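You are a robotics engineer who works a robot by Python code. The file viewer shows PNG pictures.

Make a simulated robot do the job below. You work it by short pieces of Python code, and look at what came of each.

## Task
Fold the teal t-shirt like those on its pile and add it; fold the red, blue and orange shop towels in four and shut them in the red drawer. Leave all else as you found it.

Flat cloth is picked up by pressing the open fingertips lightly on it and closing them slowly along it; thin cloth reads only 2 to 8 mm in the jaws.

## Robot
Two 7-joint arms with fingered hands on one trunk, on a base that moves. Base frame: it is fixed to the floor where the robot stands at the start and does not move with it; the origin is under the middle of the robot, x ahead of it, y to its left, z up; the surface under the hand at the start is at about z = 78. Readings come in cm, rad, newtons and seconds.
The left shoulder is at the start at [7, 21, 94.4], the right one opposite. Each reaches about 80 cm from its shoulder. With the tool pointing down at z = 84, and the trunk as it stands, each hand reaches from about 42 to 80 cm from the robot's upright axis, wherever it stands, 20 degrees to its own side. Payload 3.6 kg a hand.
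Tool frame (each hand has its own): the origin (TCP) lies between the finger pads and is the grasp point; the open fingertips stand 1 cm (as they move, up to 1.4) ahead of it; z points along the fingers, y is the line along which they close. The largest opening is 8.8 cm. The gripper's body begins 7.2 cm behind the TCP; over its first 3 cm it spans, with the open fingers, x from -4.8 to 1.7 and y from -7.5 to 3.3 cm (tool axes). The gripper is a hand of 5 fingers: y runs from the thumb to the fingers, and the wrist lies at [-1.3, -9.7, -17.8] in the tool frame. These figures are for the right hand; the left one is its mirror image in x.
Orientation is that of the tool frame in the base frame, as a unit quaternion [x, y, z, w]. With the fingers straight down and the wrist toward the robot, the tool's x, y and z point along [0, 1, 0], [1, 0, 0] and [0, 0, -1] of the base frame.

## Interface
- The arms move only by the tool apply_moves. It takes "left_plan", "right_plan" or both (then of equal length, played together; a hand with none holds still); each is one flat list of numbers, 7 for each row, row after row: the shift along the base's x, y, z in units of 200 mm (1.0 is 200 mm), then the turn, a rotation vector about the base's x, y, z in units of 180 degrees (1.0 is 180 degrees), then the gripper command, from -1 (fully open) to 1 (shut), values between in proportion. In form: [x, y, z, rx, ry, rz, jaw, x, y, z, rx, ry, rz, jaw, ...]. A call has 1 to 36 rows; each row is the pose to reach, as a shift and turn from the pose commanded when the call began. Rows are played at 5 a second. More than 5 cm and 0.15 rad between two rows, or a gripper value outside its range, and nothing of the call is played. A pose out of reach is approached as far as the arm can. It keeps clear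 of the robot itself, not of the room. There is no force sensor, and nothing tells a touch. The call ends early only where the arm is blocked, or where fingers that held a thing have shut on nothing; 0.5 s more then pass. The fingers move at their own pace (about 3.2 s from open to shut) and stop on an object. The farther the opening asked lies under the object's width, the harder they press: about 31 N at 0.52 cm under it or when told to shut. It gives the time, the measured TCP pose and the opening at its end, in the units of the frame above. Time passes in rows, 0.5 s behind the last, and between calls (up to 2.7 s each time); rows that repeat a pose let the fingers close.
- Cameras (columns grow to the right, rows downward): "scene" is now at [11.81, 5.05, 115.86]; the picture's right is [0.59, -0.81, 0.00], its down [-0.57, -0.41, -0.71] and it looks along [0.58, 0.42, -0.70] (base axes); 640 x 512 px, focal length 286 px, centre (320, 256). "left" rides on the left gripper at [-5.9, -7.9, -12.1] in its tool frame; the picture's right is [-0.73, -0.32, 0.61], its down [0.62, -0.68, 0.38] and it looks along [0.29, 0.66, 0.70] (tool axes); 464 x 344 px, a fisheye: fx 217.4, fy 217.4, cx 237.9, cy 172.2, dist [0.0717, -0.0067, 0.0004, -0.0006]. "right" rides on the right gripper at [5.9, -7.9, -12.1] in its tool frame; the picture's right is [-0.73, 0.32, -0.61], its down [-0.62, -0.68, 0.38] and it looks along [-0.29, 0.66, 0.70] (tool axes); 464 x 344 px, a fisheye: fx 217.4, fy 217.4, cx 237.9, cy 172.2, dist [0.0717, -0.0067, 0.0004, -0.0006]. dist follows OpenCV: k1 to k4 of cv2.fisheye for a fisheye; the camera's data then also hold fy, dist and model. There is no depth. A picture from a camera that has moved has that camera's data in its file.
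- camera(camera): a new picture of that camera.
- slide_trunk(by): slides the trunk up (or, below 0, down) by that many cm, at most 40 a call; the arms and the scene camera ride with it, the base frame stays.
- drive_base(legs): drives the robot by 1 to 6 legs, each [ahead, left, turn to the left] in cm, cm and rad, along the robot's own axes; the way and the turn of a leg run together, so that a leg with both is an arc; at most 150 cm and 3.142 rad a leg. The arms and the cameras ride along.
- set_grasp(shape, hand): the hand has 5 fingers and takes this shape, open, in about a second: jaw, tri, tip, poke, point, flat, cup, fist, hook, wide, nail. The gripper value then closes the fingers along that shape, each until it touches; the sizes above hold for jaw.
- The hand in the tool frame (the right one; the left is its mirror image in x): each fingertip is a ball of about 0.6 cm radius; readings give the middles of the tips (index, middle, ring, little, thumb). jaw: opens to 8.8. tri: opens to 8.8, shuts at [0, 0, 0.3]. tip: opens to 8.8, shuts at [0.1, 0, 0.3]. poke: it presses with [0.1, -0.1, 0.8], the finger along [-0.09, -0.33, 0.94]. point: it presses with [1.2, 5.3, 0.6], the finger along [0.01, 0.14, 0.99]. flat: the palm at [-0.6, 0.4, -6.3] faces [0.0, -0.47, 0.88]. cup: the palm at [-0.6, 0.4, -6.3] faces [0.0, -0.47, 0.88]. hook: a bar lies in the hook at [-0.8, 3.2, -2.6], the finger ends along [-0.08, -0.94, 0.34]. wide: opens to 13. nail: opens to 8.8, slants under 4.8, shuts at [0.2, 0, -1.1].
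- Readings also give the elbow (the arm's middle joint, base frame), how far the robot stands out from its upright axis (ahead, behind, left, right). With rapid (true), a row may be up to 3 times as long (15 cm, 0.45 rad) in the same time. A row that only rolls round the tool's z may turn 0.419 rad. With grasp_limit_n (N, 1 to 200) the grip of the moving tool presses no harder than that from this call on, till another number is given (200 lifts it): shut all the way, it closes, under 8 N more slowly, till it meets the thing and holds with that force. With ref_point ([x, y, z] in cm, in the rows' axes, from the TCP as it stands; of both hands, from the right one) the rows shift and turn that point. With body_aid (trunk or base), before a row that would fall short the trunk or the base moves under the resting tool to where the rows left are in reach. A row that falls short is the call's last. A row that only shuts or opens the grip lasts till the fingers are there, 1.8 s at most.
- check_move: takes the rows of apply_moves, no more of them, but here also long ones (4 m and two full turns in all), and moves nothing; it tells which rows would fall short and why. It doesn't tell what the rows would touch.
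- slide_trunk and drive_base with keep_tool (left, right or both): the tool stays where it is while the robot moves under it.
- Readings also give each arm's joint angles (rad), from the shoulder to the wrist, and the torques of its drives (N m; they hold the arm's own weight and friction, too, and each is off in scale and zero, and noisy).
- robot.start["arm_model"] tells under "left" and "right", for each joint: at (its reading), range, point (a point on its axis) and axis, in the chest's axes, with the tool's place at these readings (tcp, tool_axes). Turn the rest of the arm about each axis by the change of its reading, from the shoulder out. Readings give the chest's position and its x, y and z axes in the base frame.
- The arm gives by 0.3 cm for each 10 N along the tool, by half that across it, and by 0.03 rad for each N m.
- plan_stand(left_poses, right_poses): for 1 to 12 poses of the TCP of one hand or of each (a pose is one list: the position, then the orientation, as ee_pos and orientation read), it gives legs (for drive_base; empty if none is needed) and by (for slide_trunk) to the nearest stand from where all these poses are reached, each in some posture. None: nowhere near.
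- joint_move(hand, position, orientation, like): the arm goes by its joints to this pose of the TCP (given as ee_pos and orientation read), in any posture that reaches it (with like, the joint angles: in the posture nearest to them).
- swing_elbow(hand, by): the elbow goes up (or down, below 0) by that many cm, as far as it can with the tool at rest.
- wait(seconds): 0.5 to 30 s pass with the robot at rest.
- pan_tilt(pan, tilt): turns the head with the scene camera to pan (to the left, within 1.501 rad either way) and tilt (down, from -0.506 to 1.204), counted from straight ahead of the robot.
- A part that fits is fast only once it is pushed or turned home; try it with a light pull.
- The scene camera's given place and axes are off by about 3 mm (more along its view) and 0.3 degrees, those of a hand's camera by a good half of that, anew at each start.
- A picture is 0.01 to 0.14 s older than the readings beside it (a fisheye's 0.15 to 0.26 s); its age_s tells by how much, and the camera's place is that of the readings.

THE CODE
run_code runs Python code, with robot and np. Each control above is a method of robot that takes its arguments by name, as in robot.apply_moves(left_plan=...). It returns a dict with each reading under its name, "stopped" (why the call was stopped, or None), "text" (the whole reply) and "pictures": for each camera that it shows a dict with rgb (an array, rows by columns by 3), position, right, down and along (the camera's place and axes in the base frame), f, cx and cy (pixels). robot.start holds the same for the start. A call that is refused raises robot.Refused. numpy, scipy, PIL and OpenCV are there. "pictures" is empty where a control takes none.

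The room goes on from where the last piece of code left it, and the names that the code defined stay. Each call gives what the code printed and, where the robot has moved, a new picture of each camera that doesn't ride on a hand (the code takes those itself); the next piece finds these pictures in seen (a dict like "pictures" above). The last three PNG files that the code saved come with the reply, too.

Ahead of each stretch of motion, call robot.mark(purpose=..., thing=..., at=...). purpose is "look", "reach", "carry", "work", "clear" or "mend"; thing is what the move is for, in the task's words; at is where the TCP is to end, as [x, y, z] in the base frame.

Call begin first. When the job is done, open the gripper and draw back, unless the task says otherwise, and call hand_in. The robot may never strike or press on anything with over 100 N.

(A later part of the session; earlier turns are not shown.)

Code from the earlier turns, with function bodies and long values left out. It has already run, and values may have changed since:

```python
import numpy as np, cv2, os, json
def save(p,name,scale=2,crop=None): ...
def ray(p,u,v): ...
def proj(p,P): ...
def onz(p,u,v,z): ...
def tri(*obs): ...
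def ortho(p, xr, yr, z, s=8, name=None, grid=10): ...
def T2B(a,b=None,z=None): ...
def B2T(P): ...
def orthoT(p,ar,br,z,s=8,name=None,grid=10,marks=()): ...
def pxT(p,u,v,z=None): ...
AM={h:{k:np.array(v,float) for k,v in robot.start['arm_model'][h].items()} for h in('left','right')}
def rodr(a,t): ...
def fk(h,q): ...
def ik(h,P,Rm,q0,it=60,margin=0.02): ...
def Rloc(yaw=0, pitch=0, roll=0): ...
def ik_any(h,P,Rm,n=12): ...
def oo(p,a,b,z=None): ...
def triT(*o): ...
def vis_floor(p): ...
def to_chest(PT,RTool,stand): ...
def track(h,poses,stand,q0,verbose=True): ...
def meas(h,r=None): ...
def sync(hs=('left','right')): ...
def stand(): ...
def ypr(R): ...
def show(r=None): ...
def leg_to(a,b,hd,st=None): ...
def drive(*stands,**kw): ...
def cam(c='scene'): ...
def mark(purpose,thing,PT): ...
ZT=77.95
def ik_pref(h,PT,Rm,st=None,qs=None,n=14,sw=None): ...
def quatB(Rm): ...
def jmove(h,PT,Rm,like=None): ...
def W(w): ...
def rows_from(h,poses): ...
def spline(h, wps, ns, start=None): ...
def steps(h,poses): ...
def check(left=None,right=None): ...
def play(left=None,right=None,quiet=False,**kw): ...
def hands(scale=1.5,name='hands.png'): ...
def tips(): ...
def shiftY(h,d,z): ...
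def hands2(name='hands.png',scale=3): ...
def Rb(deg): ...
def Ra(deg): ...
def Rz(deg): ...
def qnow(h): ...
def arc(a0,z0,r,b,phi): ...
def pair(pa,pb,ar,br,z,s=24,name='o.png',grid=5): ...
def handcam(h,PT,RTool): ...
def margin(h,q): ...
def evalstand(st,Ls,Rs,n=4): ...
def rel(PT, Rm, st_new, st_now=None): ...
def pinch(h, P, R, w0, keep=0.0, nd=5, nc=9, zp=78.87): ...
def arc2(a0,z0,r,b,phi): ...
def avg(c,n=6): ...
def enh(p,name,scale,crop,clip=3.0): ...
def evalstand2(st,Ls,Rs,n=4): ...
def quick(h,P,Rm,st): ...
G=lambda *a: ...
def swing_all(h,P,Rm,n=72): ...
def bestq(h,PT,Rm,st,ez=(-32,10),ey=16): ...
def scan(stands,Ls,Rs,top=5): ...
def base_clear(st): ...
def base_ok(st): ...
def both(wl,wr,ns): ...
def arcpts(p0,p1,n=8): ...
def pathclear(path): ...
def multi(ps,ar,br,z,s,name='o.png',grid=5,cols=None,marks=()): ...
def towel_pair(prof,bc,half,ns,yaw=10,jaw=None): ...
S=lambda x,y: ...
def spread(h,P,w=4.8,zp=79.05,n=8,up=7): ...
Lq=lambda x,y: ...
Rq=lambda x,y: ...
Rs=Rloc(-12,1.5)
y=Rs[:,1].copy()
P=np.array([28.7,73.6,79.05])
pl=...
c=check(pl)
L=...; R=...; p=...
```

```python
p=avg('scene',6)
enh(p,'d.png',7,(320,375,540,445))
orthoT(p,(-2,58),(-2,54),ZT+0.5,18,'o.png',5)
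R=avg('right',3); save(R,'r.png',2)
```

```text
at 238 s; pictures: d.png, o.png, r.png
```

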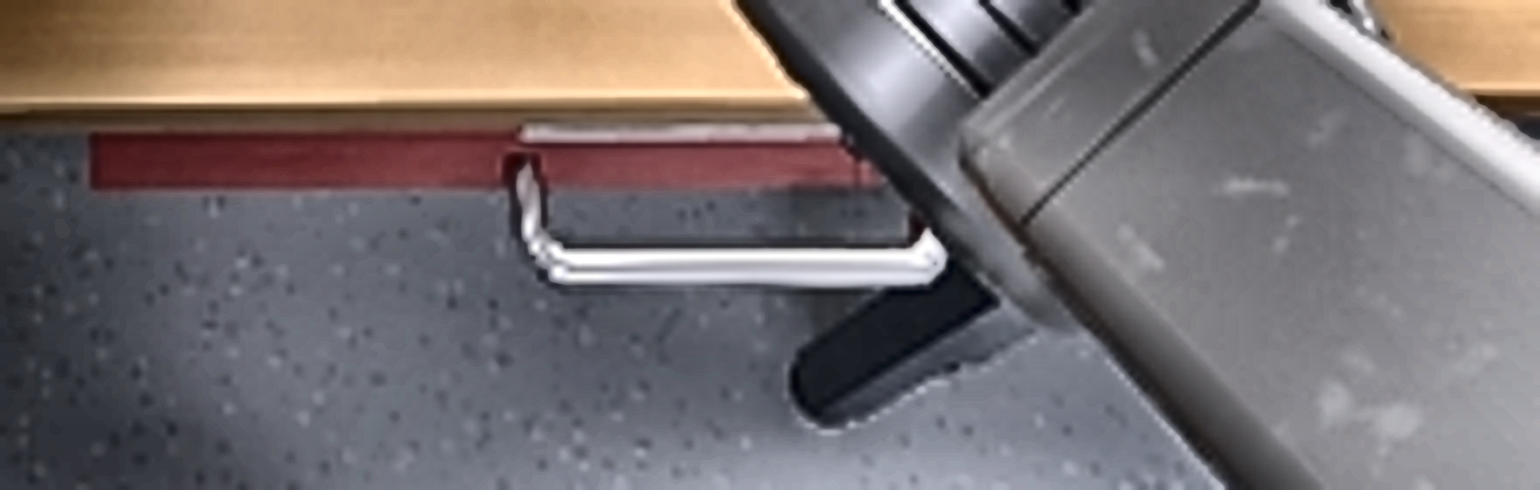

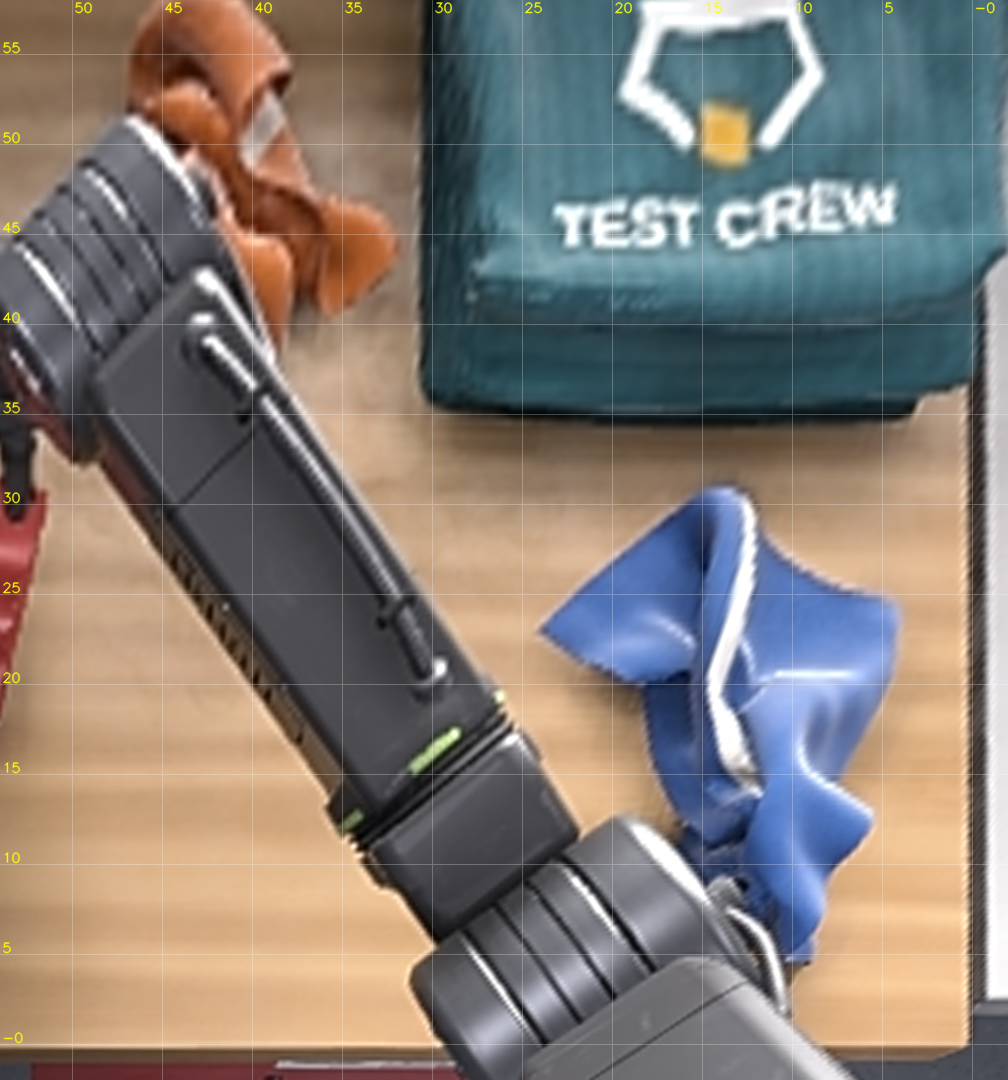

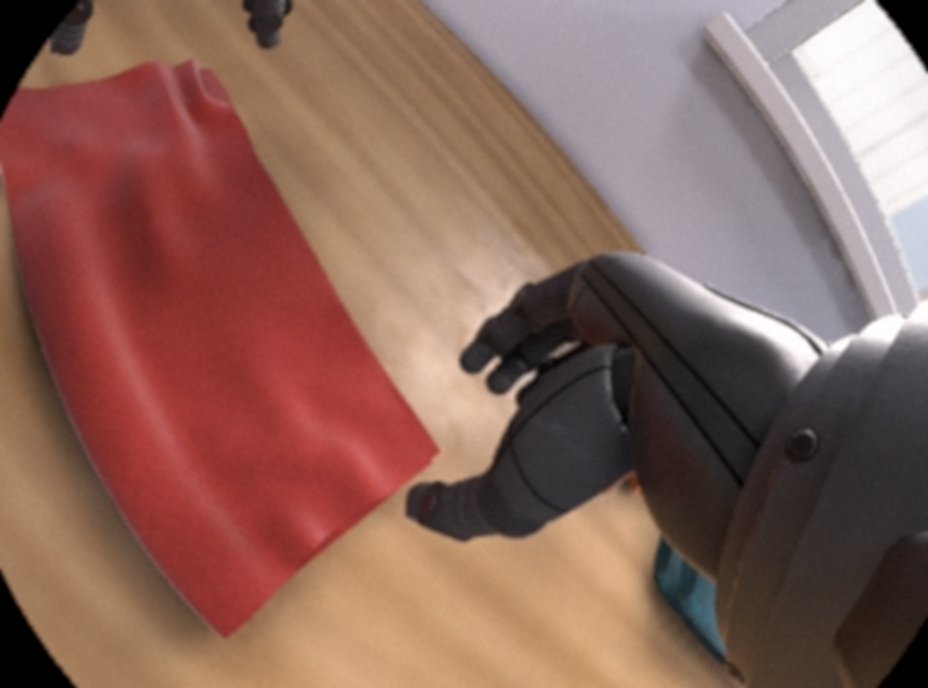

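```python
import time
t0=time.time()
pick=[((27.1,67.2,79),Rloc(78,0)),((22,62,97),Rloc(78,10))]
handle=[((-2.5,29.5,68),Rloc(0,35)),((-30,29.5,68),Rloc(0,35))]
layA=[((-14,48,82),Rloc(90,0)),((-14,32,67.5),Rloc(90,35))]
layB=[((-14,25,82),Rloc(90,0)),((-14,42,67.5),Rloc(90,-45))]
layC=[((-26,40,82),Rloc(0,0)),((-11,40,67.5),Rloc(0,-40))]
sts=G([-40,-46,-52,-58],[40,50,60,70],[0,-15],[115,125])
for nm,ps in (('pick',pick),('handle',handle),('layA',layA),('layB',layB),('layC',layC)):
    print(nm); res=scan(sts,[],ps,top=4); print('  n',len(res),round(time.time()-t0))
print('all A'); scan(sts,[],pick+handle+layA,top=5)
print('all B'); scan(sts,[],pick+handle+layB,top=5);
```

```text
pick
  n 0 0
handle
   (0.64, (-58, 60, -15, 115), [0.85, 0.64])
   (0.6, (-52, 60, -15, 115), [1.0, 0.6])
   (0.59, (-58, 50, -15, 115), [0.79, 0.59])
   (0.58, (-46, 40, -15, 125), [0.59, 0.58])
  n 59 0
layA
   (0.52, (-46, 40, -15, 115), [0.52, 0.52])
   (0.51, (-52, 40, 0, 115), [0.67, 0.51])
   (0.49, (-40, 40, 0, 125), [0.54, 0.49])
   (0.49, (-40, 40, -15, 115), [0.49, 0.6])
  n 30 0
layB
   (0.46, (-52, 60, -15, 125), [0.48, 0.46])
   (0.46, (-58, 60, 0, 125), [0.46, 0.49])
   (0.45, (-40, 70, 0, 125), [0.45, 0.47])
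   (0.45, (-52, 60, 0, 125), [0.55, 0.45])
  n 48 0
layC
   (0.34, (-40, 40, -15, 125), [0.34, 0.34])
   (0.31, (-46, 40, 0, 125), [0.31, 0.5])
   (0.29, (-40, 40, 0, 125), [0.29, 0.46])
   (0.27, (-52, 40, 0, 125), [0.27, 0.43])
  n 32 0
all A
all B
at 238 s; pictures: none, as the robot has not moved
```

```python
print(AM['right']['range'].T)
st=stand()
for yw in (40,50,60,70,78,90):
    print(yw,[ (pt,bestq('right',(27.1,67.2,79),Rloc(yw,pt),st)[0]) for pt in (-15,0,15)],[ (pt,bestq('right',(22,62,96),Rloc(yw,pt),st)[0]) for pt in (-15,0,15,30)])
sts=G([-15,-22,-28,-34,-40],[30,40,50,60,70,80,90],[-30,-15,0,15,30,45],[105,115,125,135])
print('right'); scan(sts,[],[pick[0]],top=10)
print('right both'); scan(sts,[],pick,top=10)
print('left'); scan(sts,[((27.1,67.2,79),Rloc(-102,0)),((22,67,96),Rloc(-90,10))],[],top=10);
```

```text
[[-1.15192 -0.40143 -2.56563  0.03491 -2.86234 -1.41372 -3.00197]
 [ 2.96706  2.56563  2.56563  2.51327  2.86234  1.41372  3.00197]]
40 [(-15, -1), (0, -1), (15, -1.0)] [(-15, 0.46), (0, 0.63), (15, 0.74), (30, 0.78)]
50 [(-15, -1), (0, -1), (15, -1.0)] [(-15, 0.48), (0, 0.66), (15, 0.79), (30, 0.86)]
60 [(-15, -1), (0, -1), (15, -1)] [(-15, 0.47), (0, 0.66), (15, 0.8), (30, 0.88)]
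70 [(-15, -1), (0, -1), (15, -1)] [(-15, 0.46), (0, 0.65), (15, 0.78), (30, 0.85)]
78 [(-15, -1), (0, -1), (15, -1)] [(-15, 0.44), (0, 0.62), (15, 0.75), (30, 0.8)]
90 [(-15, -1), (0, -1), (15, -1)] [(-15, 0.4), (0, 0.56), (15, 0.64), (30, 0.58)]
right
   (1.08, (-22, 70, 30, 135), [1.08])
   (1.05, (-15, 70, 15, 135), [1.05])
   (1.04, (-15, 80, 15, 135), [1.04])
   (1.04, (-22, 60, 45, 135), [1.04])
   (1.02, (-22, 50, 45, 135), [1.02])
   (1.02, (-34, 60, 45, 125), [1.02])
   (1.01, (-22, 70, 45, 135), [1.01])
   (1.0, (-28, 50, 45, 125), [1.0])
   (0.99, (-15, 50, 45, 135), [0.99])
   (0.99, (-22, 60, 30, 135), [0.99])
right both
   (0.74, (-34, 60, 15, 115), [0.76, 0.74])
   (0.72, (-28, 70, 0, 115), [0.75, 0.72])
   (0.71, (-40, 50, 45, 115), [0.82, 0.71])
   (0.7, (-28, 50, 15, 105), [0.73, 0.7])
   (0.69, (-28, 30, 45, 115), [0.79, 0.69])
   (0.69, (-40, 60, 45, 125), [0.73, 0.69])
   (0.68, (-15, 80, -15, 135), [0.68, 0.72])
   (0.68, (-28, 40, 30, 105), [0.71, 0.68])
   (0.68, (-34, 40, 30, 105), [0.69, 0.68])
   (0.68, (-40, 60, 30, 115), [0.74, 0.68])
left
   (0.73, (-28, 90, -30, 115), [0.73, 0.77])
   (0.66, (-15, 90, -30, 135), [0.66, 0.66])
   (0.66, (-22, 60, -15, 135), [0.67, 0.66])
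   (0.65, (-22, 80, -15, 125), [0.74, 0.65])
   (0.65, (-22, 90, -30, 125), [0.82, 0.65])
   (0.64, (-22, 70, 0, 115), [0.64, 0.64])
   (0.64, (-28, 70, -15, 115), [0.64, 0.65])
   (0.64, (-28, 70, -15, 125), [0.64, 0.74])
   (0.64, (-28, 80, -30, 125), [0.77, 0.64])
   (0.64, (-28, 80, -15, 115), [0.64, 0.75])
at 238 s; pictures: none, as the robot has not moved
```

```python
pick=[((27.1,67.2,79),Rloc(78,0)),((27.1,67.2,90),Rloc(78,0)),((24,64,97),Rloc(78,5))]
scan(G([-22,-25,-28,-31],[55,60,65],[0,8,15],[115,120,125]),[],pick,top=14);
print('drawer: left opens, right holds')
hl=[((-8,29.5,72),Rloc(0,40)),((-2.5,29.5,68),Rloc(0,40)),((-30,29.5,68),Rloc(0,35))]
scan(G([-50,-55,-60,-65],[15,20,25,30,35],[-10,0,10],[115,120,125]),hl,[],top=10);
print('with lay')
lay=[((-14,48,82),Rloc(90,0)),((-14,32,67.5),Rloc(90,30))]
scan(G([-50,-55,-60,-65],[15,20,25,30,35],[-10,0,10],[115,120,125]),hl,lay,top=10);
```

```text
(0.76, (-28, 65, 8, 125), [0.78, 0.76, 0.77])
   (0.76, (-31, 65, 15, 125), [0.77, 0.76, 0.8])
   (0.75, (-28, 55, 15, 120), [0.8, 0.76, 0.75])
   (0.73, (-28, 60, 8, 120), [0.76, 0.73, 0.73])
   (0.73, (-28, 65, 8, 120), [0.83, 0.73, 0.74])
   (0.72, (-25, 65, 0, 120), [0.74, 0.72, 0.75])
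   (0.72, (-28, 55, 15, 125), [0.72, 0.77, 0.8])
   (0.72, (-28, 60, 15, 125), [0.85, 0.81, 0.72])
   (0.72, (-31, 55, 15, 120), [0.72, 0.74, 0.74])
   (0.72, (-31, 60, 15, 120), [0.82, 0.72, 0.74])
   (0.72, (-31, 65, 8, 120), [0.77, 0.72, 0.72])
   (0.72, (-31, 65, 15, 120), [0.82, 0.75, 0.72])
   (0.71, (-25, 55, 8, 115), [0.71, 0.71, 0.72])
   (0.71, (-25, 60, 8, 125), [0.75, 0.78, 0.71])
drawer: left opens, right holds
   (0.67, (-55, 15, 10, 120), [0.76, 0.68, 0.67])
   (0.64, (-60, 20, 0, 120), [0.69, 0.64, 0.65])
   (0.63, (-60, 15, 0, 120), [0.79, 0.72, 0.63])
   (0.62, (-65, 15, -10, 120), [0.81, 0.65, 0.62])
   (0.61, (-50, 15, 10, 125), [0.73, 0.62, 0.61])
   (0.6, (-65, 20, -10, 120), [0.74, 0.6, 0.65])
   (0.58, (-55, 20, 10, 120), [0.68, 0.58, 0.66])
   (0.57, (-50, 15, 10, 120), [0.77, 0.73, 0.57])
   (0.57, (-50, 20, 10, 120), [0.7, 0.63, 0.57])
   (0.57, (-55, 15, 0, 125), [0.76, 0.57, 0.61])
with lay
   (0.47, (-50, 25, 10, 120), [0.51, 0.82, 0.47, 0.53, 0.57])
   (0.46, (-55, 25, 10, 120), [0.5, 0.73, 0.58, 0.46, 0.64])
   (0.41, (-55, 30, 0, 120), [0.43, 0.61, 0.41, 0.47, 0.5])
   (0.4, (-50, 25, 10, 125), [0.49, 0.72, 0.56, 0.4, 0.57])
   (0.4, (-50, 30, 0, 125), [0.45, 0.61, 0.49, 0.4, 0.42])
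   (0.37, (-50, 30, 10, 120), [0.66, 0.76, 0.37, 0.4, 0.53])
   (0.35, (-60, 30, 0, 120), [0.36, 0.35, 0.51, 0.37, 0.5])
   (0.34, (-50, 20, 10, 120), [0.34, 0.77, 0.7, 0.63, 0.57])
   (0.3, (-55, 20, 10, 115), [0.35, 0.81, 0.3, 0.43, 0.49])
   (0.28, (-50, 30, 0, 120), [0.47, 0.69, 0.28, 0.47, 0.49])
at 238 s; pictures: none, as the robot has not moved
```

```python
S1=(-26,60,8)
Pr,Rr_=rel((27.1,67.2,86),Rloc(78,0),S1); Pl,Rl_=rel((14,98,92),Rloc(-10,25),S1)
print(Pr,Pl)
pl,pr=both([(Pl,Rl_,W(4.5))],[(Pr,Rr_,W(4.6))],[11])
c=check(pl,pr); pathclear([S1])
if 'every row is in reach' in c['text']:
    mark('reach','red towel',(27.1,67.2,86))
    play(pl,pr); drive(S1)
    p=avg('scene',4); R=avg('right',3)
    multi([p,R],(12,42),(46,88),ZT+0.6,16,'m.png',cols=2); save(R,'r.png',2)
```

```text
[20.47363552 54.32603176 86.        ] [11.92877511 86.68704782 92.        ]
every row is in reach
left fingertips at the last pose, as now bent (base frame): [[49.5, 103.9, 93.6], [49.8, 105.3, 93.7], [49.8, 106.7, 94.0], [49.3, 108.0, 95.3], [41.2, 105.6, 89.8]]
right fingertips at the last pose, as now bent (base frame): [[60.5, 78.4, 85.7], [61.9, 78.3, 85.7], [63.4, 78.1, 86.0], [64.6, 78.2, 87.0], [60.3, 72.4, 85.8]]
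(-26, 60, 8) [33.2, 33.5, 33.8, 34.2, 34.7, 35.3, 36.0, 36.7]
t 240.5 stopped None stand [-33.1  54.8  -0.2 125. ]
  left [11.98 86.63 91.94] [-21.   25.2   0.8] w 4.43 q [-0.48  1.29 -0.11  2.08  0.06 -0.23  1.03] elb [-27. 106. 116.]
  right [20.5  54.45 85.96] [69.9  0.  -0.2] w 4.64 q [ 0.7   0.3  -0.88  1.38  1.03 -1.1  -0.56] elb [ -5.  27. 103.]
t 242.5 stopped None stand [-26.   60.3   8.1 125. ]
  left [14.11 97.89 91.93] [-12.8  25.1   0.9] w 4.48 q [-0.48  1.29 -0.11  2.08  0.06 -0.23  1.03] elb [-27. 111. 116.]
  right [27.11 67.25 86.  ] [78.1  0.1  0.1] w 4.64 q [ 0.7   0.3  -0.87  1.37  1.03 -1.1  -0.56] elb [  6.  36. 103.]
at 242 s; pictures: scene, m.png, r.png
```

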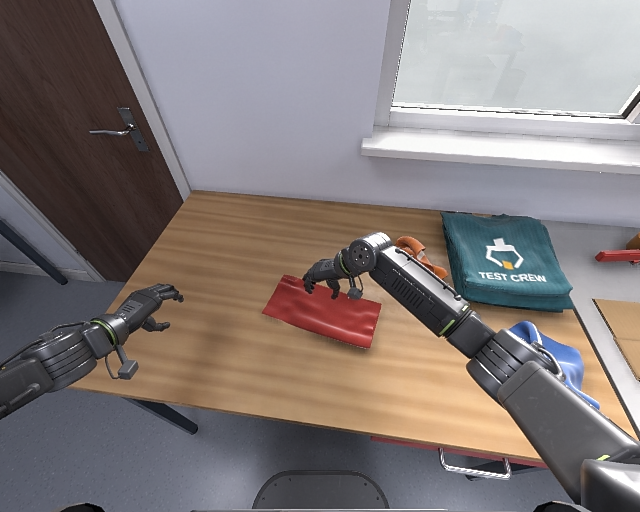

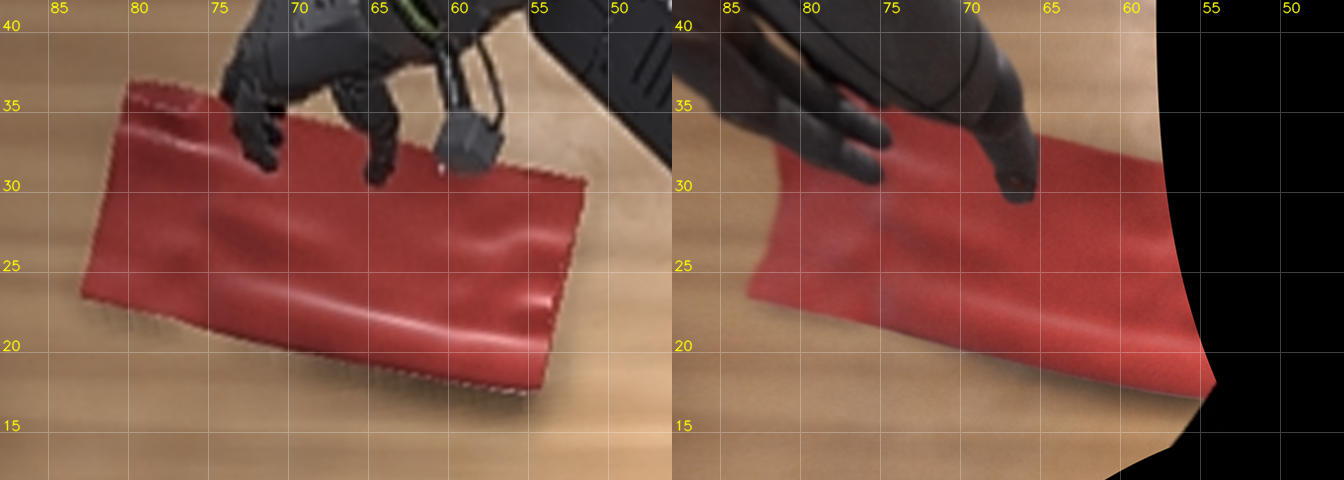

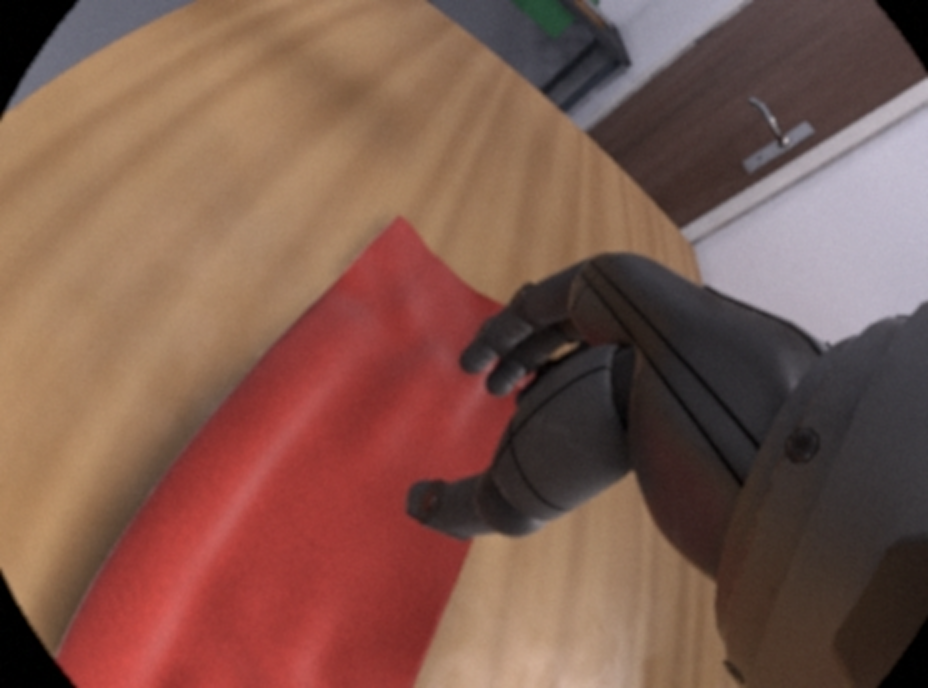

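```python
Rp=Rloc(78,0)
pr=pinch('right',(26.8,67.2),Rp,4.6,keep=0,nd=3,nc=8,zp=78.85)
pr+=spline('right',[((26.8,67.2,85),Rp,1)],[5],start=pr[-1])
c=check(None,pr)
if 'every row is in reach' in c['text']:
    mark('reach','red towel',(26.8,67.2,78.85))
    play(None,pr[:-5],grasp_limit_n=14)
    mark('work','red towel',(26.8,67.2,85))
    play(None,pr[-5:]); tips()
    p=avg('scene',3); enh(p,'s.png',6,(245,240,405,360)); hands()
```

```text
every row is in reach
right fingertips at the last pose, as now bent (base frame): [[63.5, 92.2, 84.7], [64.9, 92.2, 84.7], [66.4, 92.2, 85.0], [67.6, 92.4, 86.0], [64.1, 86.3, 84.8]]
t 247.3 stopped None stand [-26.   60.3   8.1 125. ]
  left [14.07 97.9  91.96] [-12.8  25.1   0.9] w 4.48 q [-0.47  1.29 -0.11  2.08  0.06 -0.23  1.03] elb [-27. 111. 116.]
  right [26.78 67.22 79.06] [78.1  0.2  0.1] w 0.98 q [ 0.64  0.24 -0.89  1.17  1.04 -0.96 -0.72] elb [  4.  38. 102.]
t 248.9 stopped None stand [-26.   60.3   8.1 125. ]
  left [14.11 97.9  91.94] [-12.8  25.1   0.9] w 4.48 q [-0.48  1.29 -0.11  2.08  0.06 -0.23  1.03] elb [-27. 111. 116.]
  right [26.74 67.19 85.01] [78.1  0.1 -0. ] w 0.76 q [ 0.68  0.3  -0.87  1.37  1.02 -1.08 -0.58] elb [  5.  36. 103.]
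   left [[-0.48, 2.76, 0.46], [0.94, 2.78, 0.25], [2.25, 2.89, 0.0], [3.58, 3.06, -1.02], [-0.04, -2.86, 0.28]] [4.39, 9.07, 4.66, 2.18, -0.01, 0.35, 0.05]
   right [[0.46, 1.03, 0.22], [-1.03, 0.94, 0.18], [-2.3, 0.48, 0.05], [-3.58, 0.74, -0.95], [0.21, -0.24, -0.03]] [12.52, -0.37, 3.03, 4.18, 0.23, 0.18, -0.12]
at 249 s; pictures: scene, s.png, hands.png
```

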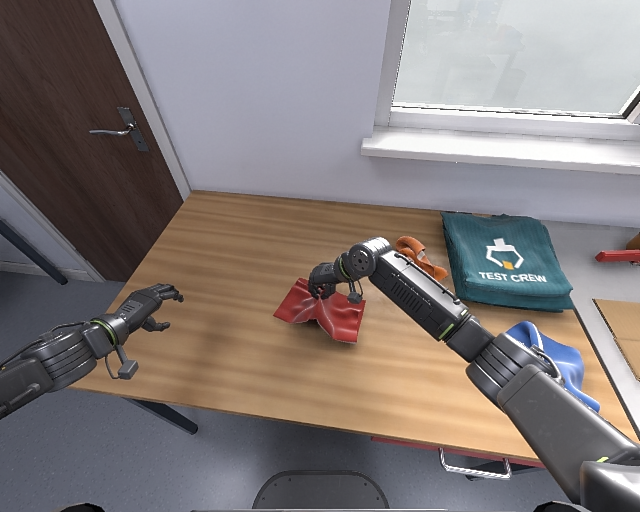

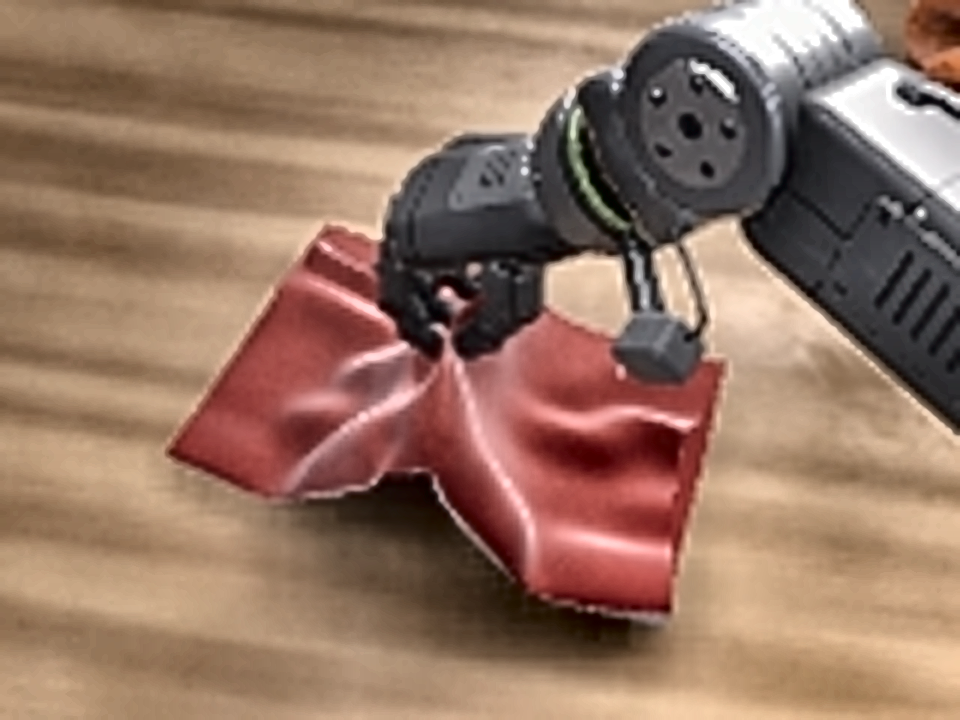

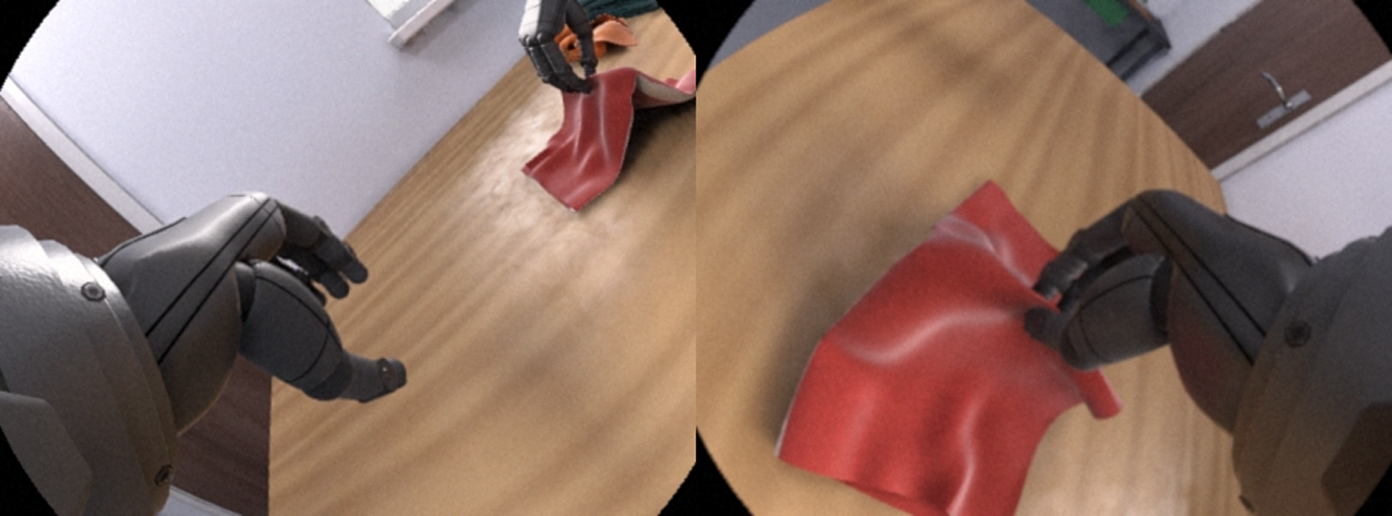

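```python
pr=spline('right',[((25.5,66.5,91),Rp,1),((21,64,97),Rloc(84,0),1)],[4,4])
c=check(None,pr)
if 'every row is in reach' in c['text']:
    mark('work','red towel',pr[-1][0])
    play(None,pr); tips()
    p=avg('scene',3); enh(p,'s.png',6,(245,220,405,360)); hands()
```

```text
every row is in reach
right fingertips at the last pose, as now bent (base frame): [[58.5, 85.8, 96.7], [60.0, 85.9, 96.8], [61.3, 85.7, 97.0], [62.5, 86.0, 98.0], [58.9, 84.7, 97.0]]
t 251.2 stopped None stand [-26.   60.3   8.1 124.9]
  left [14.11 97.88 91.95] [-12.8  25.1   0.9] w 4.48 q [-0.48  1.29 -0.1   2.09  0.06 -0.23  1.03] elb [-27. 111. 116.]
  right [21.02 64.   96.99] [84.  -0.1 -0.5] w 0.74 q [ 0.89  0.59 -1.03  1.86  1.23 -1.19 -0.3 ] elb [  8.  29. 109.]
   left [[-0.48, 2.76, 0.46], [0.94, 2.78, 0.25], [2.25, 2.89, 0.0], [3.58, 3.06, -1.02], [-0.04, -2.86, 0.28]] [4.02, 9.62, 4.59, 2.4, 0.02, 0.33, 0.1]
   right [[0.46, 1.03, 0.22], [-1.03, 0.94, 0.18], [-2.3, 0.48, 0.05], [-3.58, 0.74, -0.95], [0.21, -0.24, -0.03]] [11.64, 1.45, 3.51, 2.61, 0.06, 0.29, -0.19]
at 253 s; pictures: scene, s.png, hands.png
```

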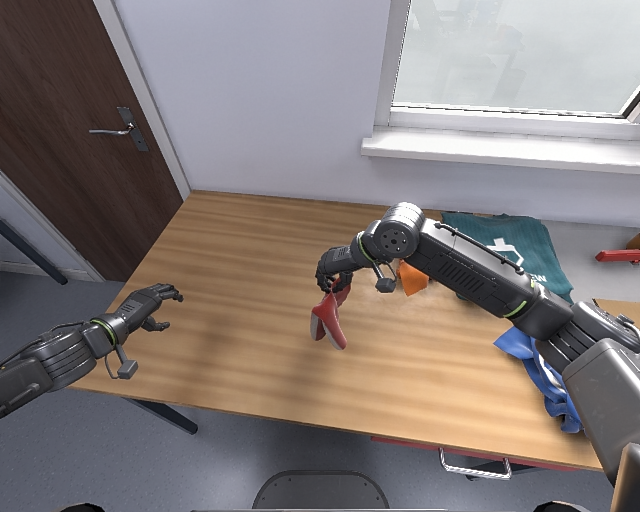

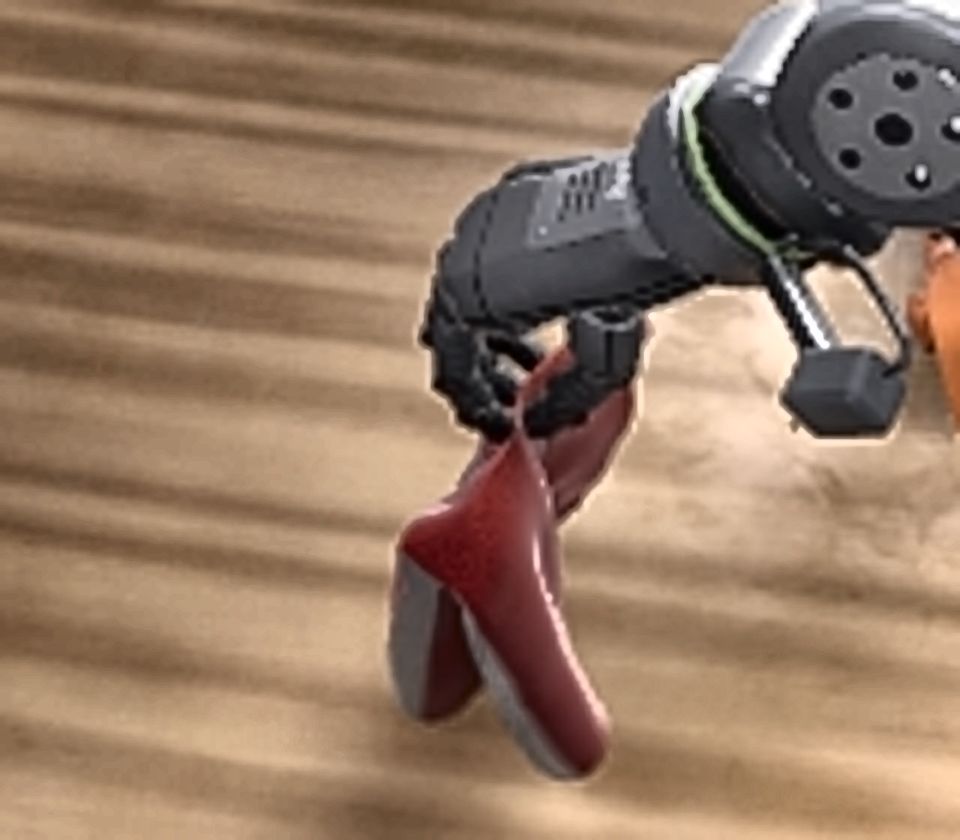

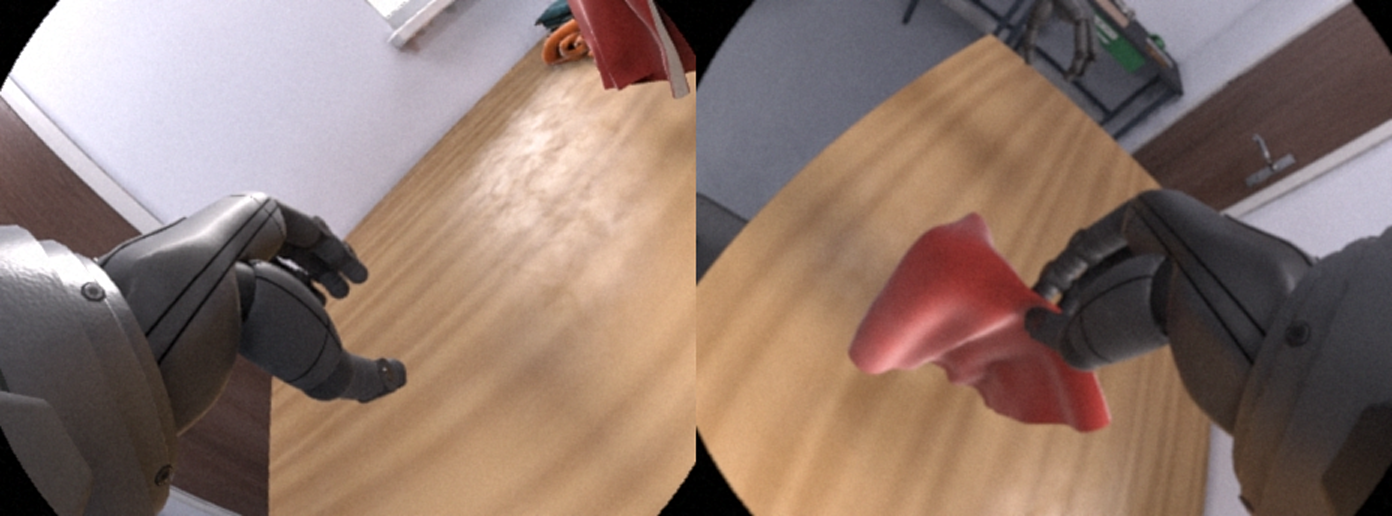

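```python
S2=(-53,26,8)
pathclear([S2])
st2=(*S2,125)
for P,Rm in (((6,14,101),Rloc(60,0)),((6,14,101),Rloc(60,10)),((4,14,100),Rloc(84,0))): print('R',bestq('right',P,Rm,st2))
for P,Rm in (((-11,29.5,75),Rloc(0,40)),((-2.5,29.5,68),Rloc(0,40)),((-30,29.5,68),Rloc(0,35)),((-2.5,31,68),Rloc(0,55)),((-30,31,68),Rloc(0,45))): print('L',bestq('left',P,Rm,st2))
mark('carry','red towel',(-6,30,97))
drive(S2)
p=avg('scene',4); save(p,'s.png',2); hands()
```

```text
(-53, 26, 8) [33.9, 31.3, 29.4, 28.2, 27.9, 28.4, 29.7, 31.7]
R (0.67, array([ 1.59819761,  0.92256169, -1.803986  ,  1.59471129,  1.79199797,
       -0.7393185 , -0.3478282 ]), array([ 27.66980939, -43.92557526,  -0.12579704]))
R (0.82, array([ 1.47199408,  1.01219831, -1.69080624,  1.64646984,  1.84302863,
       -0.59755797, -0.46744652]), array([ 25.46618951, -45.66722862,  -2.21430546]))
R (0.56, array([ 1.66003275,  0.86495975, -1.93659003,  1.48034365,  2.21985264,
       -0.85354823, -1.01683558]), array([ 28.8501782 , -42.76441929,   0.89279615]))
L (0.56, array([ 0.03574077,  0.18757727, -1.05879401,  1.38489677, -1.42307505,
       -0.8496552 ,  1.81185394]), array([  9.37847636,  24.02394239, -30.48014081]))
L (-1.0, array([ 0.73227815, -0.33226068, -3.01318621,  0.50771106,  0.06825378,
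       -1.12646054,  2.78569643]), array([ 23.9543115,  10.4759207, -23.3686974]))
L (0.55, array([-0.45443414,  0.14611842, -0.85805024,  1.31346213, -2.03204824,
       -0.84303289,  2.15813006]), array([ -4.89022508,  23.08966863, -28.34438894]))
L (-1, None, None)
L (0.44, array([-0.46193501,  0.08411685, -0.74324413,  1.13370088, -2.41074638,
       -0.97574902,  2.47071596]), array([ -4.91165634,  21.42044848, -28.41857709]))
t 256.0 stopped None stand [-52.6  26.2   7.9 124.9]
  left [-12.64  63.57  91.98] [-12.9  25.1   0.9] w 4.48 q [-0.48  1.29 -0.1   2.09  0.06 -0.23  1.03] elb [-54.  77. 116.]
  right [-5.8  29.66 97.04] [84.   0.1 -0.1] w 0.74 q [ 0.89  0.59 -1.03  1.86  1.24 -1.19 -0.3 ] elb [-19.  -6. 109.]
at 259 s; pictures: scene, s.png, hands.png
```

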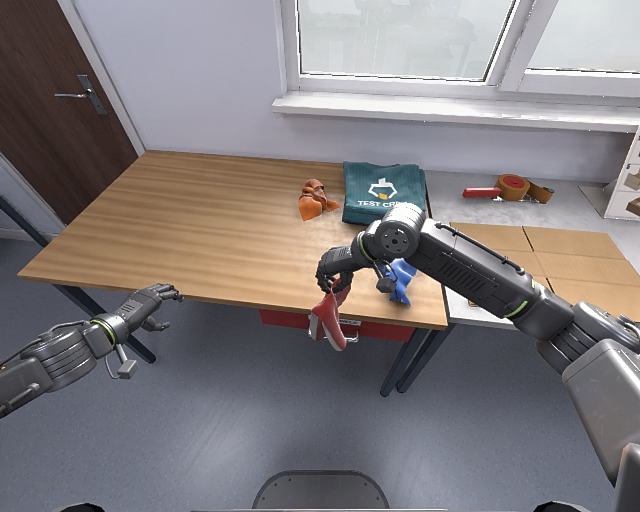

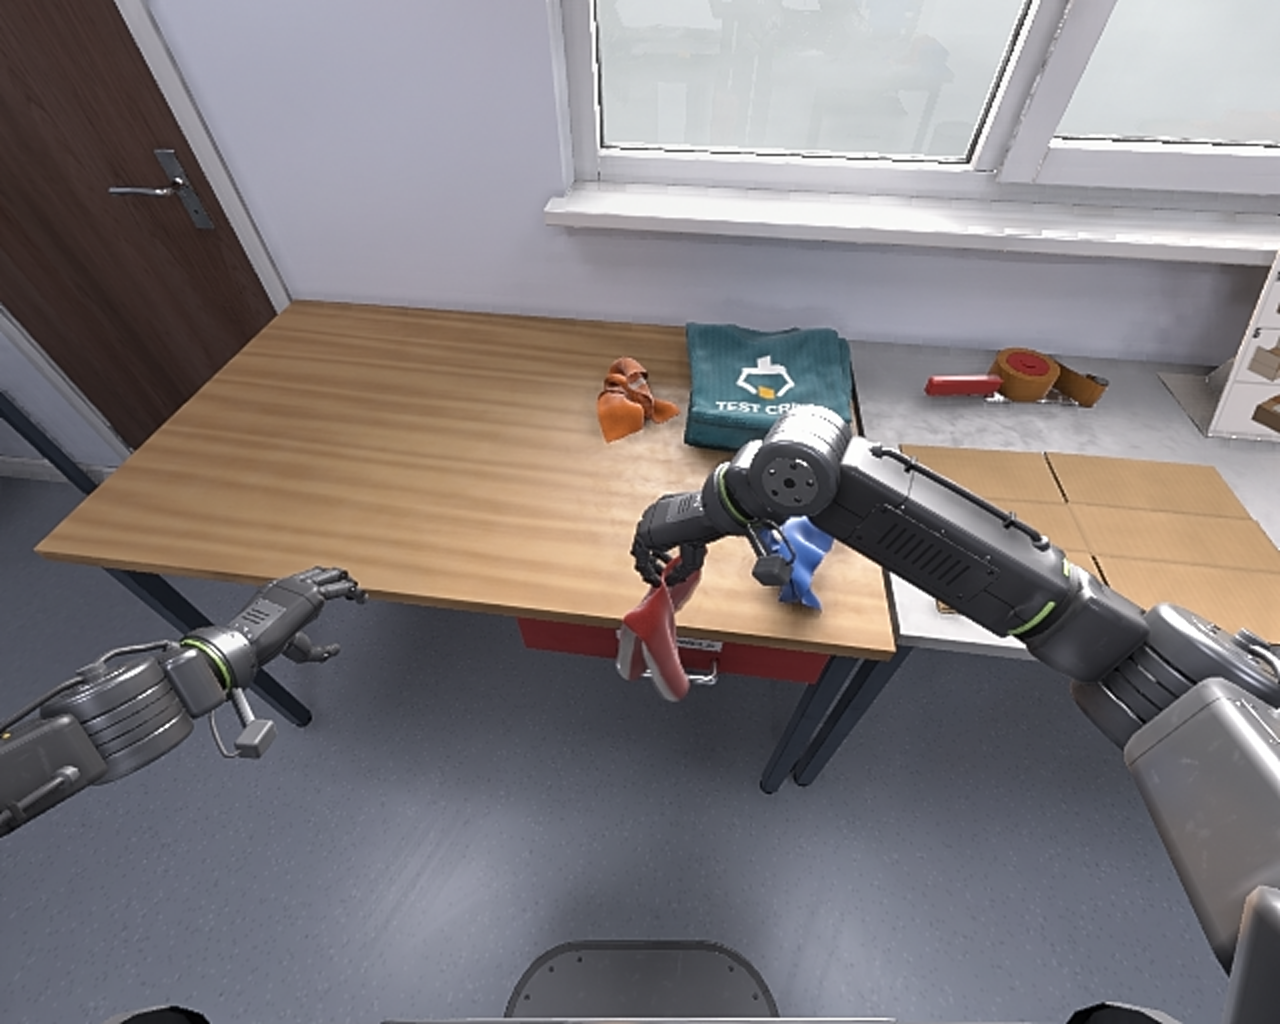

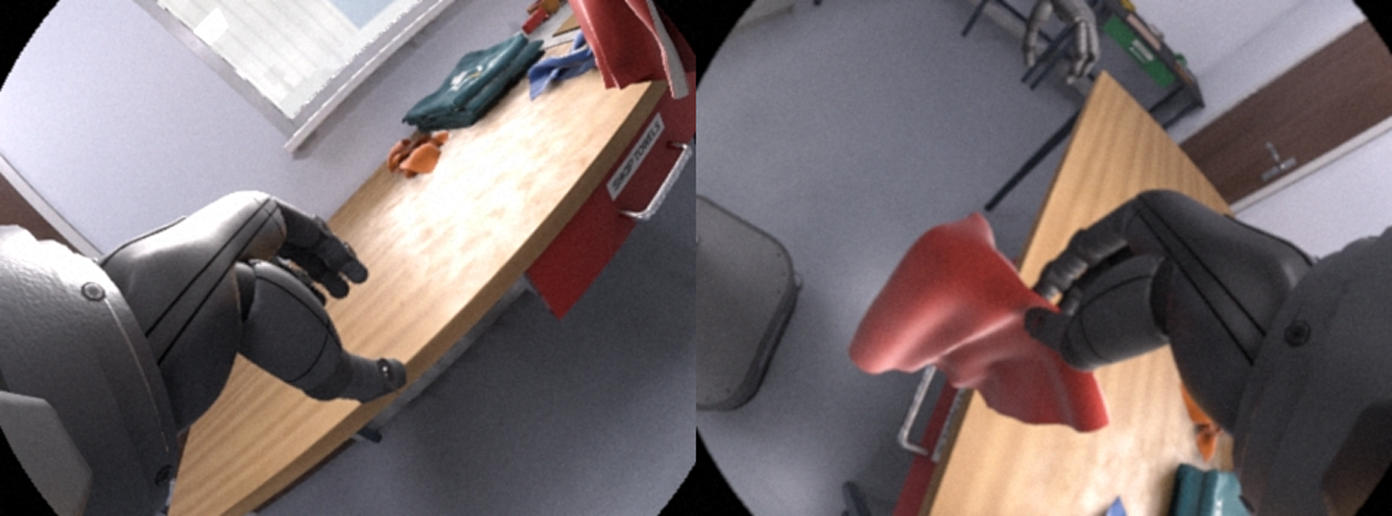

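```python
p=avg('scene',5); L=avg('left',4); R=avg('right',4)
enh(p,'s.png',8,(250,295,430,360)); enh(L,'l.png',7,(335,50,464,220)); enh(R,'r.png',8,(100,220,220,344))
```

```text
at 259 s; pictures: s.png, l.png, r.png
```

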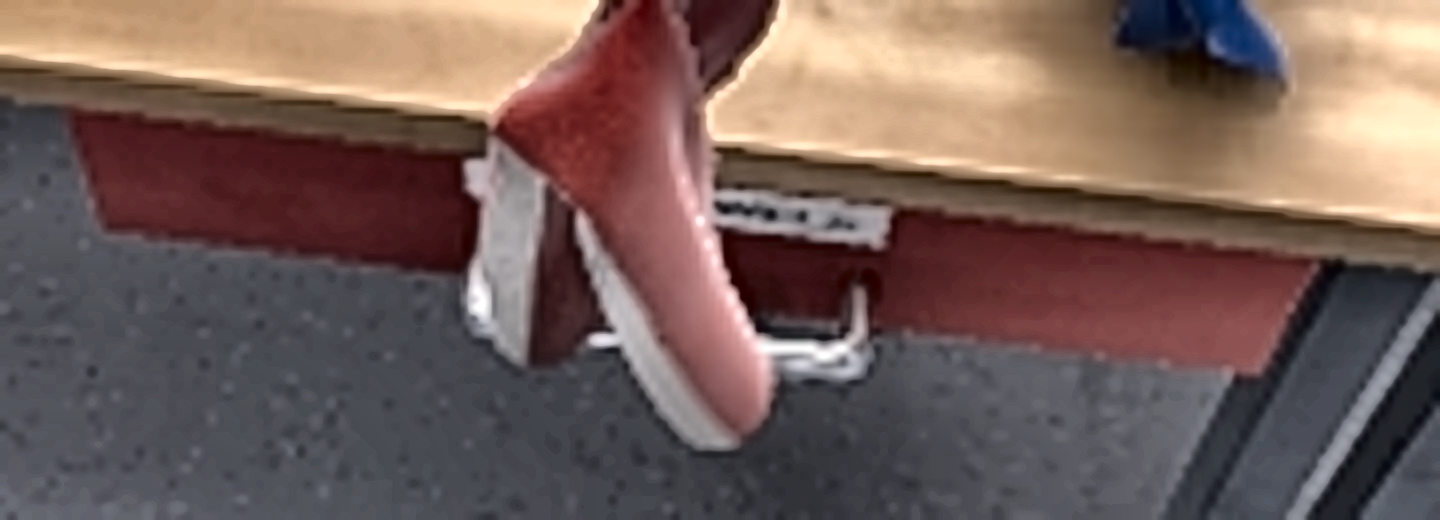

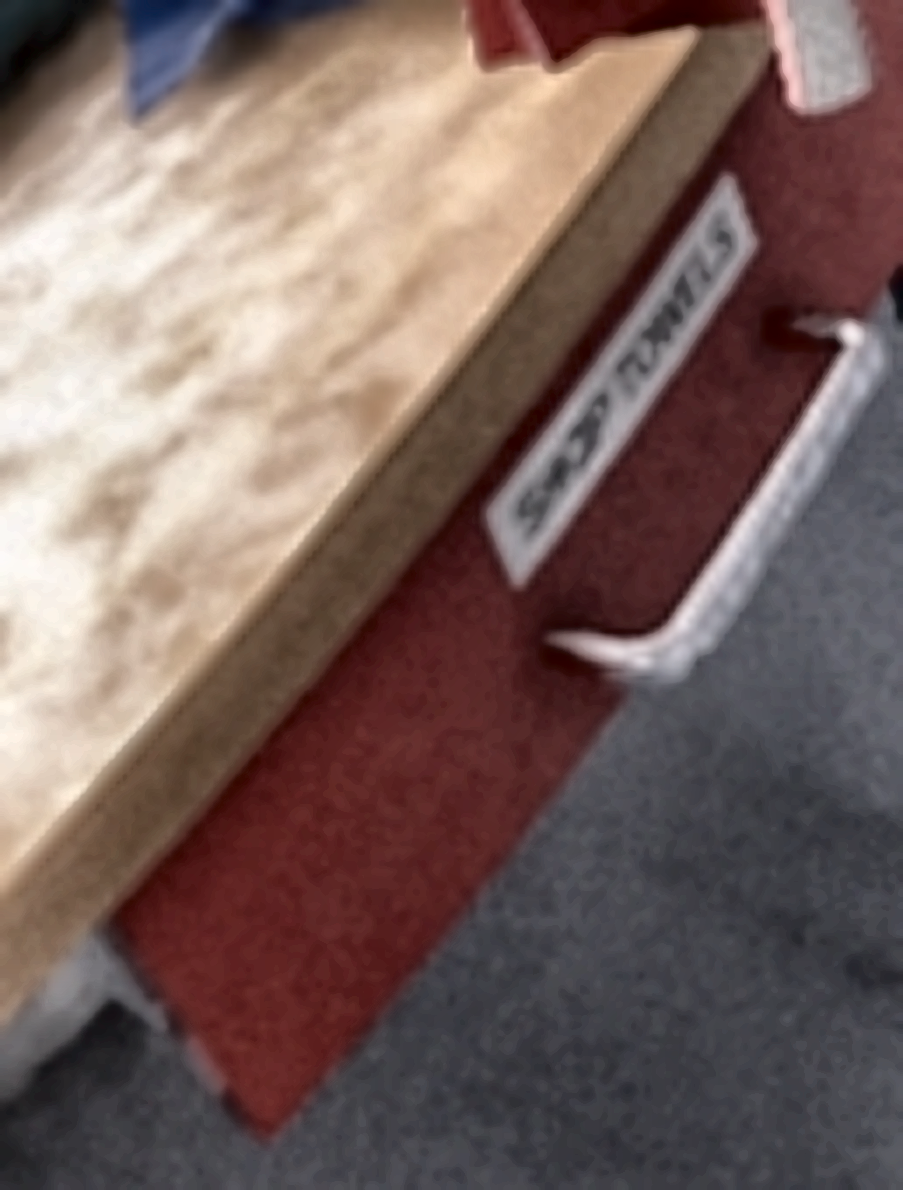

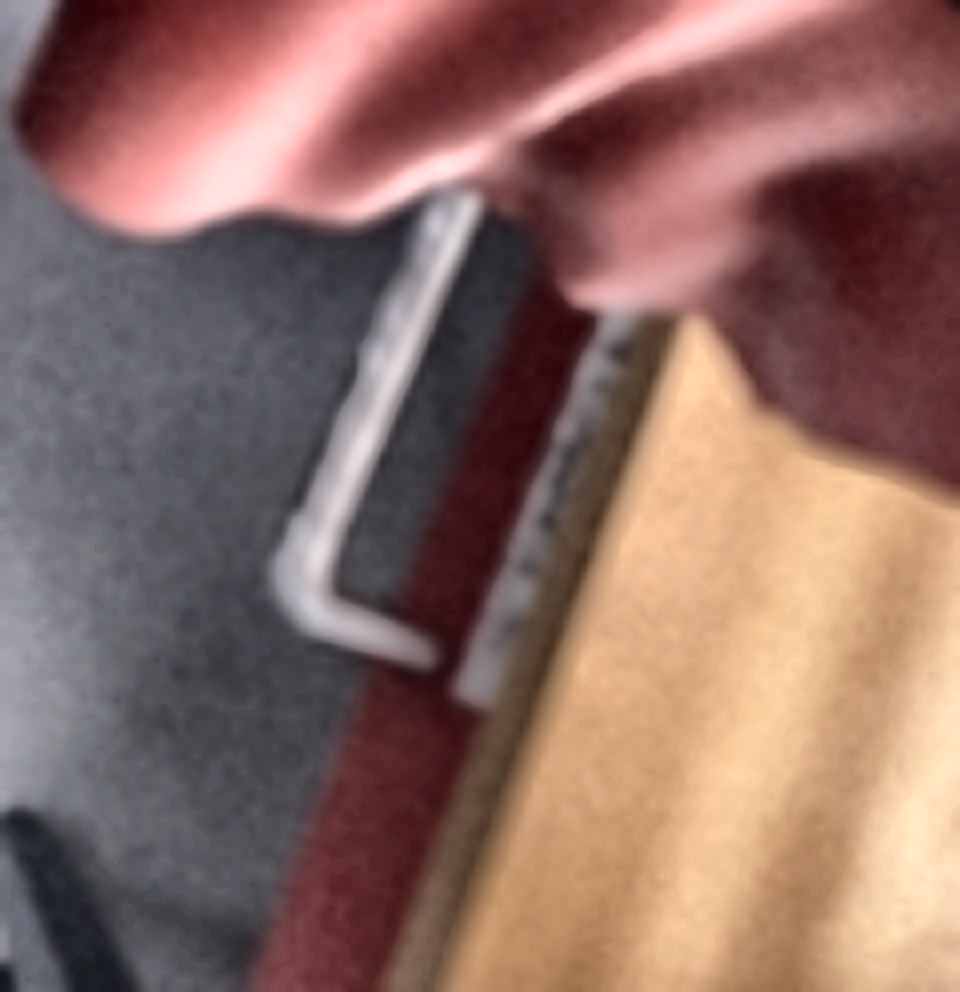

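```python
Sq=lambda x,y:(p,250+x/8,295+y/8); Lq=lambda x,y:(L,335+x/7,50+y/7); Rq=lambda x,y:(R,100+x/8,220+y/8)
print('bend R',triT(Sq(853,358),Lq(863,345),Rq(303,598)))
print('foot R',triT(Sq(862,283),Lq(785,325),Rq(445,662)))
print('label corner',triT(Sq(886,250),Lq(760,243),Rq(453,695)))
print('bend L',triT(Sq(482,318),Lq(660,662)))
print('front low L',triT(Sq(102,230),Lq(268,1142)))
print('front low R',pxT(p,250+1258/8,295+375/8,64))
# table edge as seen
print(pxT(R,100+680/8,220+330/8,ZT),pxT(R,100+445/8,220+985/8,ZT),pxT(L,335+690/7,50+35/7,ZT),pxT(L,335+0/7,50+865/7,ZT))
s=stand()
for zc in (116,118,120):
    st2=(*s[:3],zc); print(zc,[bestq('right',P,Rm,st2)[0] for P,Rm in (((6,14,100),Rloc(60,10)),((3,17,100),Rloc(75,15)),((-14,48,82),Rloc(90,0)),((-14,32,67.5),Rloc(90,30)))],
      [bestq('left',P,Rm,st2)[0] for P,Rm in (((-11,29.5,75),Rloc(0,40)),((-2.5,29.5,68),Rloc(0,40)),((-30,29.5,68),Rloc(0,35)))])
```

```text
bend R (array([-2.3, 22.5, 67.8]), [0.5, 0.2, 0.6])
foot R (array([ 0.8, 22.3, 68. ]), [0.7, 1.1, 2.5])
label corner (array([ 0.7, 21.8, 70.6]), [0.6, 0.3, 0.8])
bend L (array([-2.4, 35.9, 67.8]), [0.6, 0.9])
front low L (array([ 0.9, 51.7, 63.9]), [0.2, 0.3])
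front low R [ 0.9  7.  64. ]
[-0.2 29.7 78. ] [-0.1 17.2 78. ] [ 0.2 22.2 78. ] [ 0.7 53.3 78. ]
116 [0.69, 0.67, 0.52, 0.82] [0.03, 0.28, 0.54]
118 [0.73, 0.69, 0.51, 0.78] [0.17, 0.44, 0.58]
120 [0.76, 0.69, 0.5, 0.74] [0.44, 0.5, 0.58]
at 259 s; pictures: none, as the robot has not moved
```

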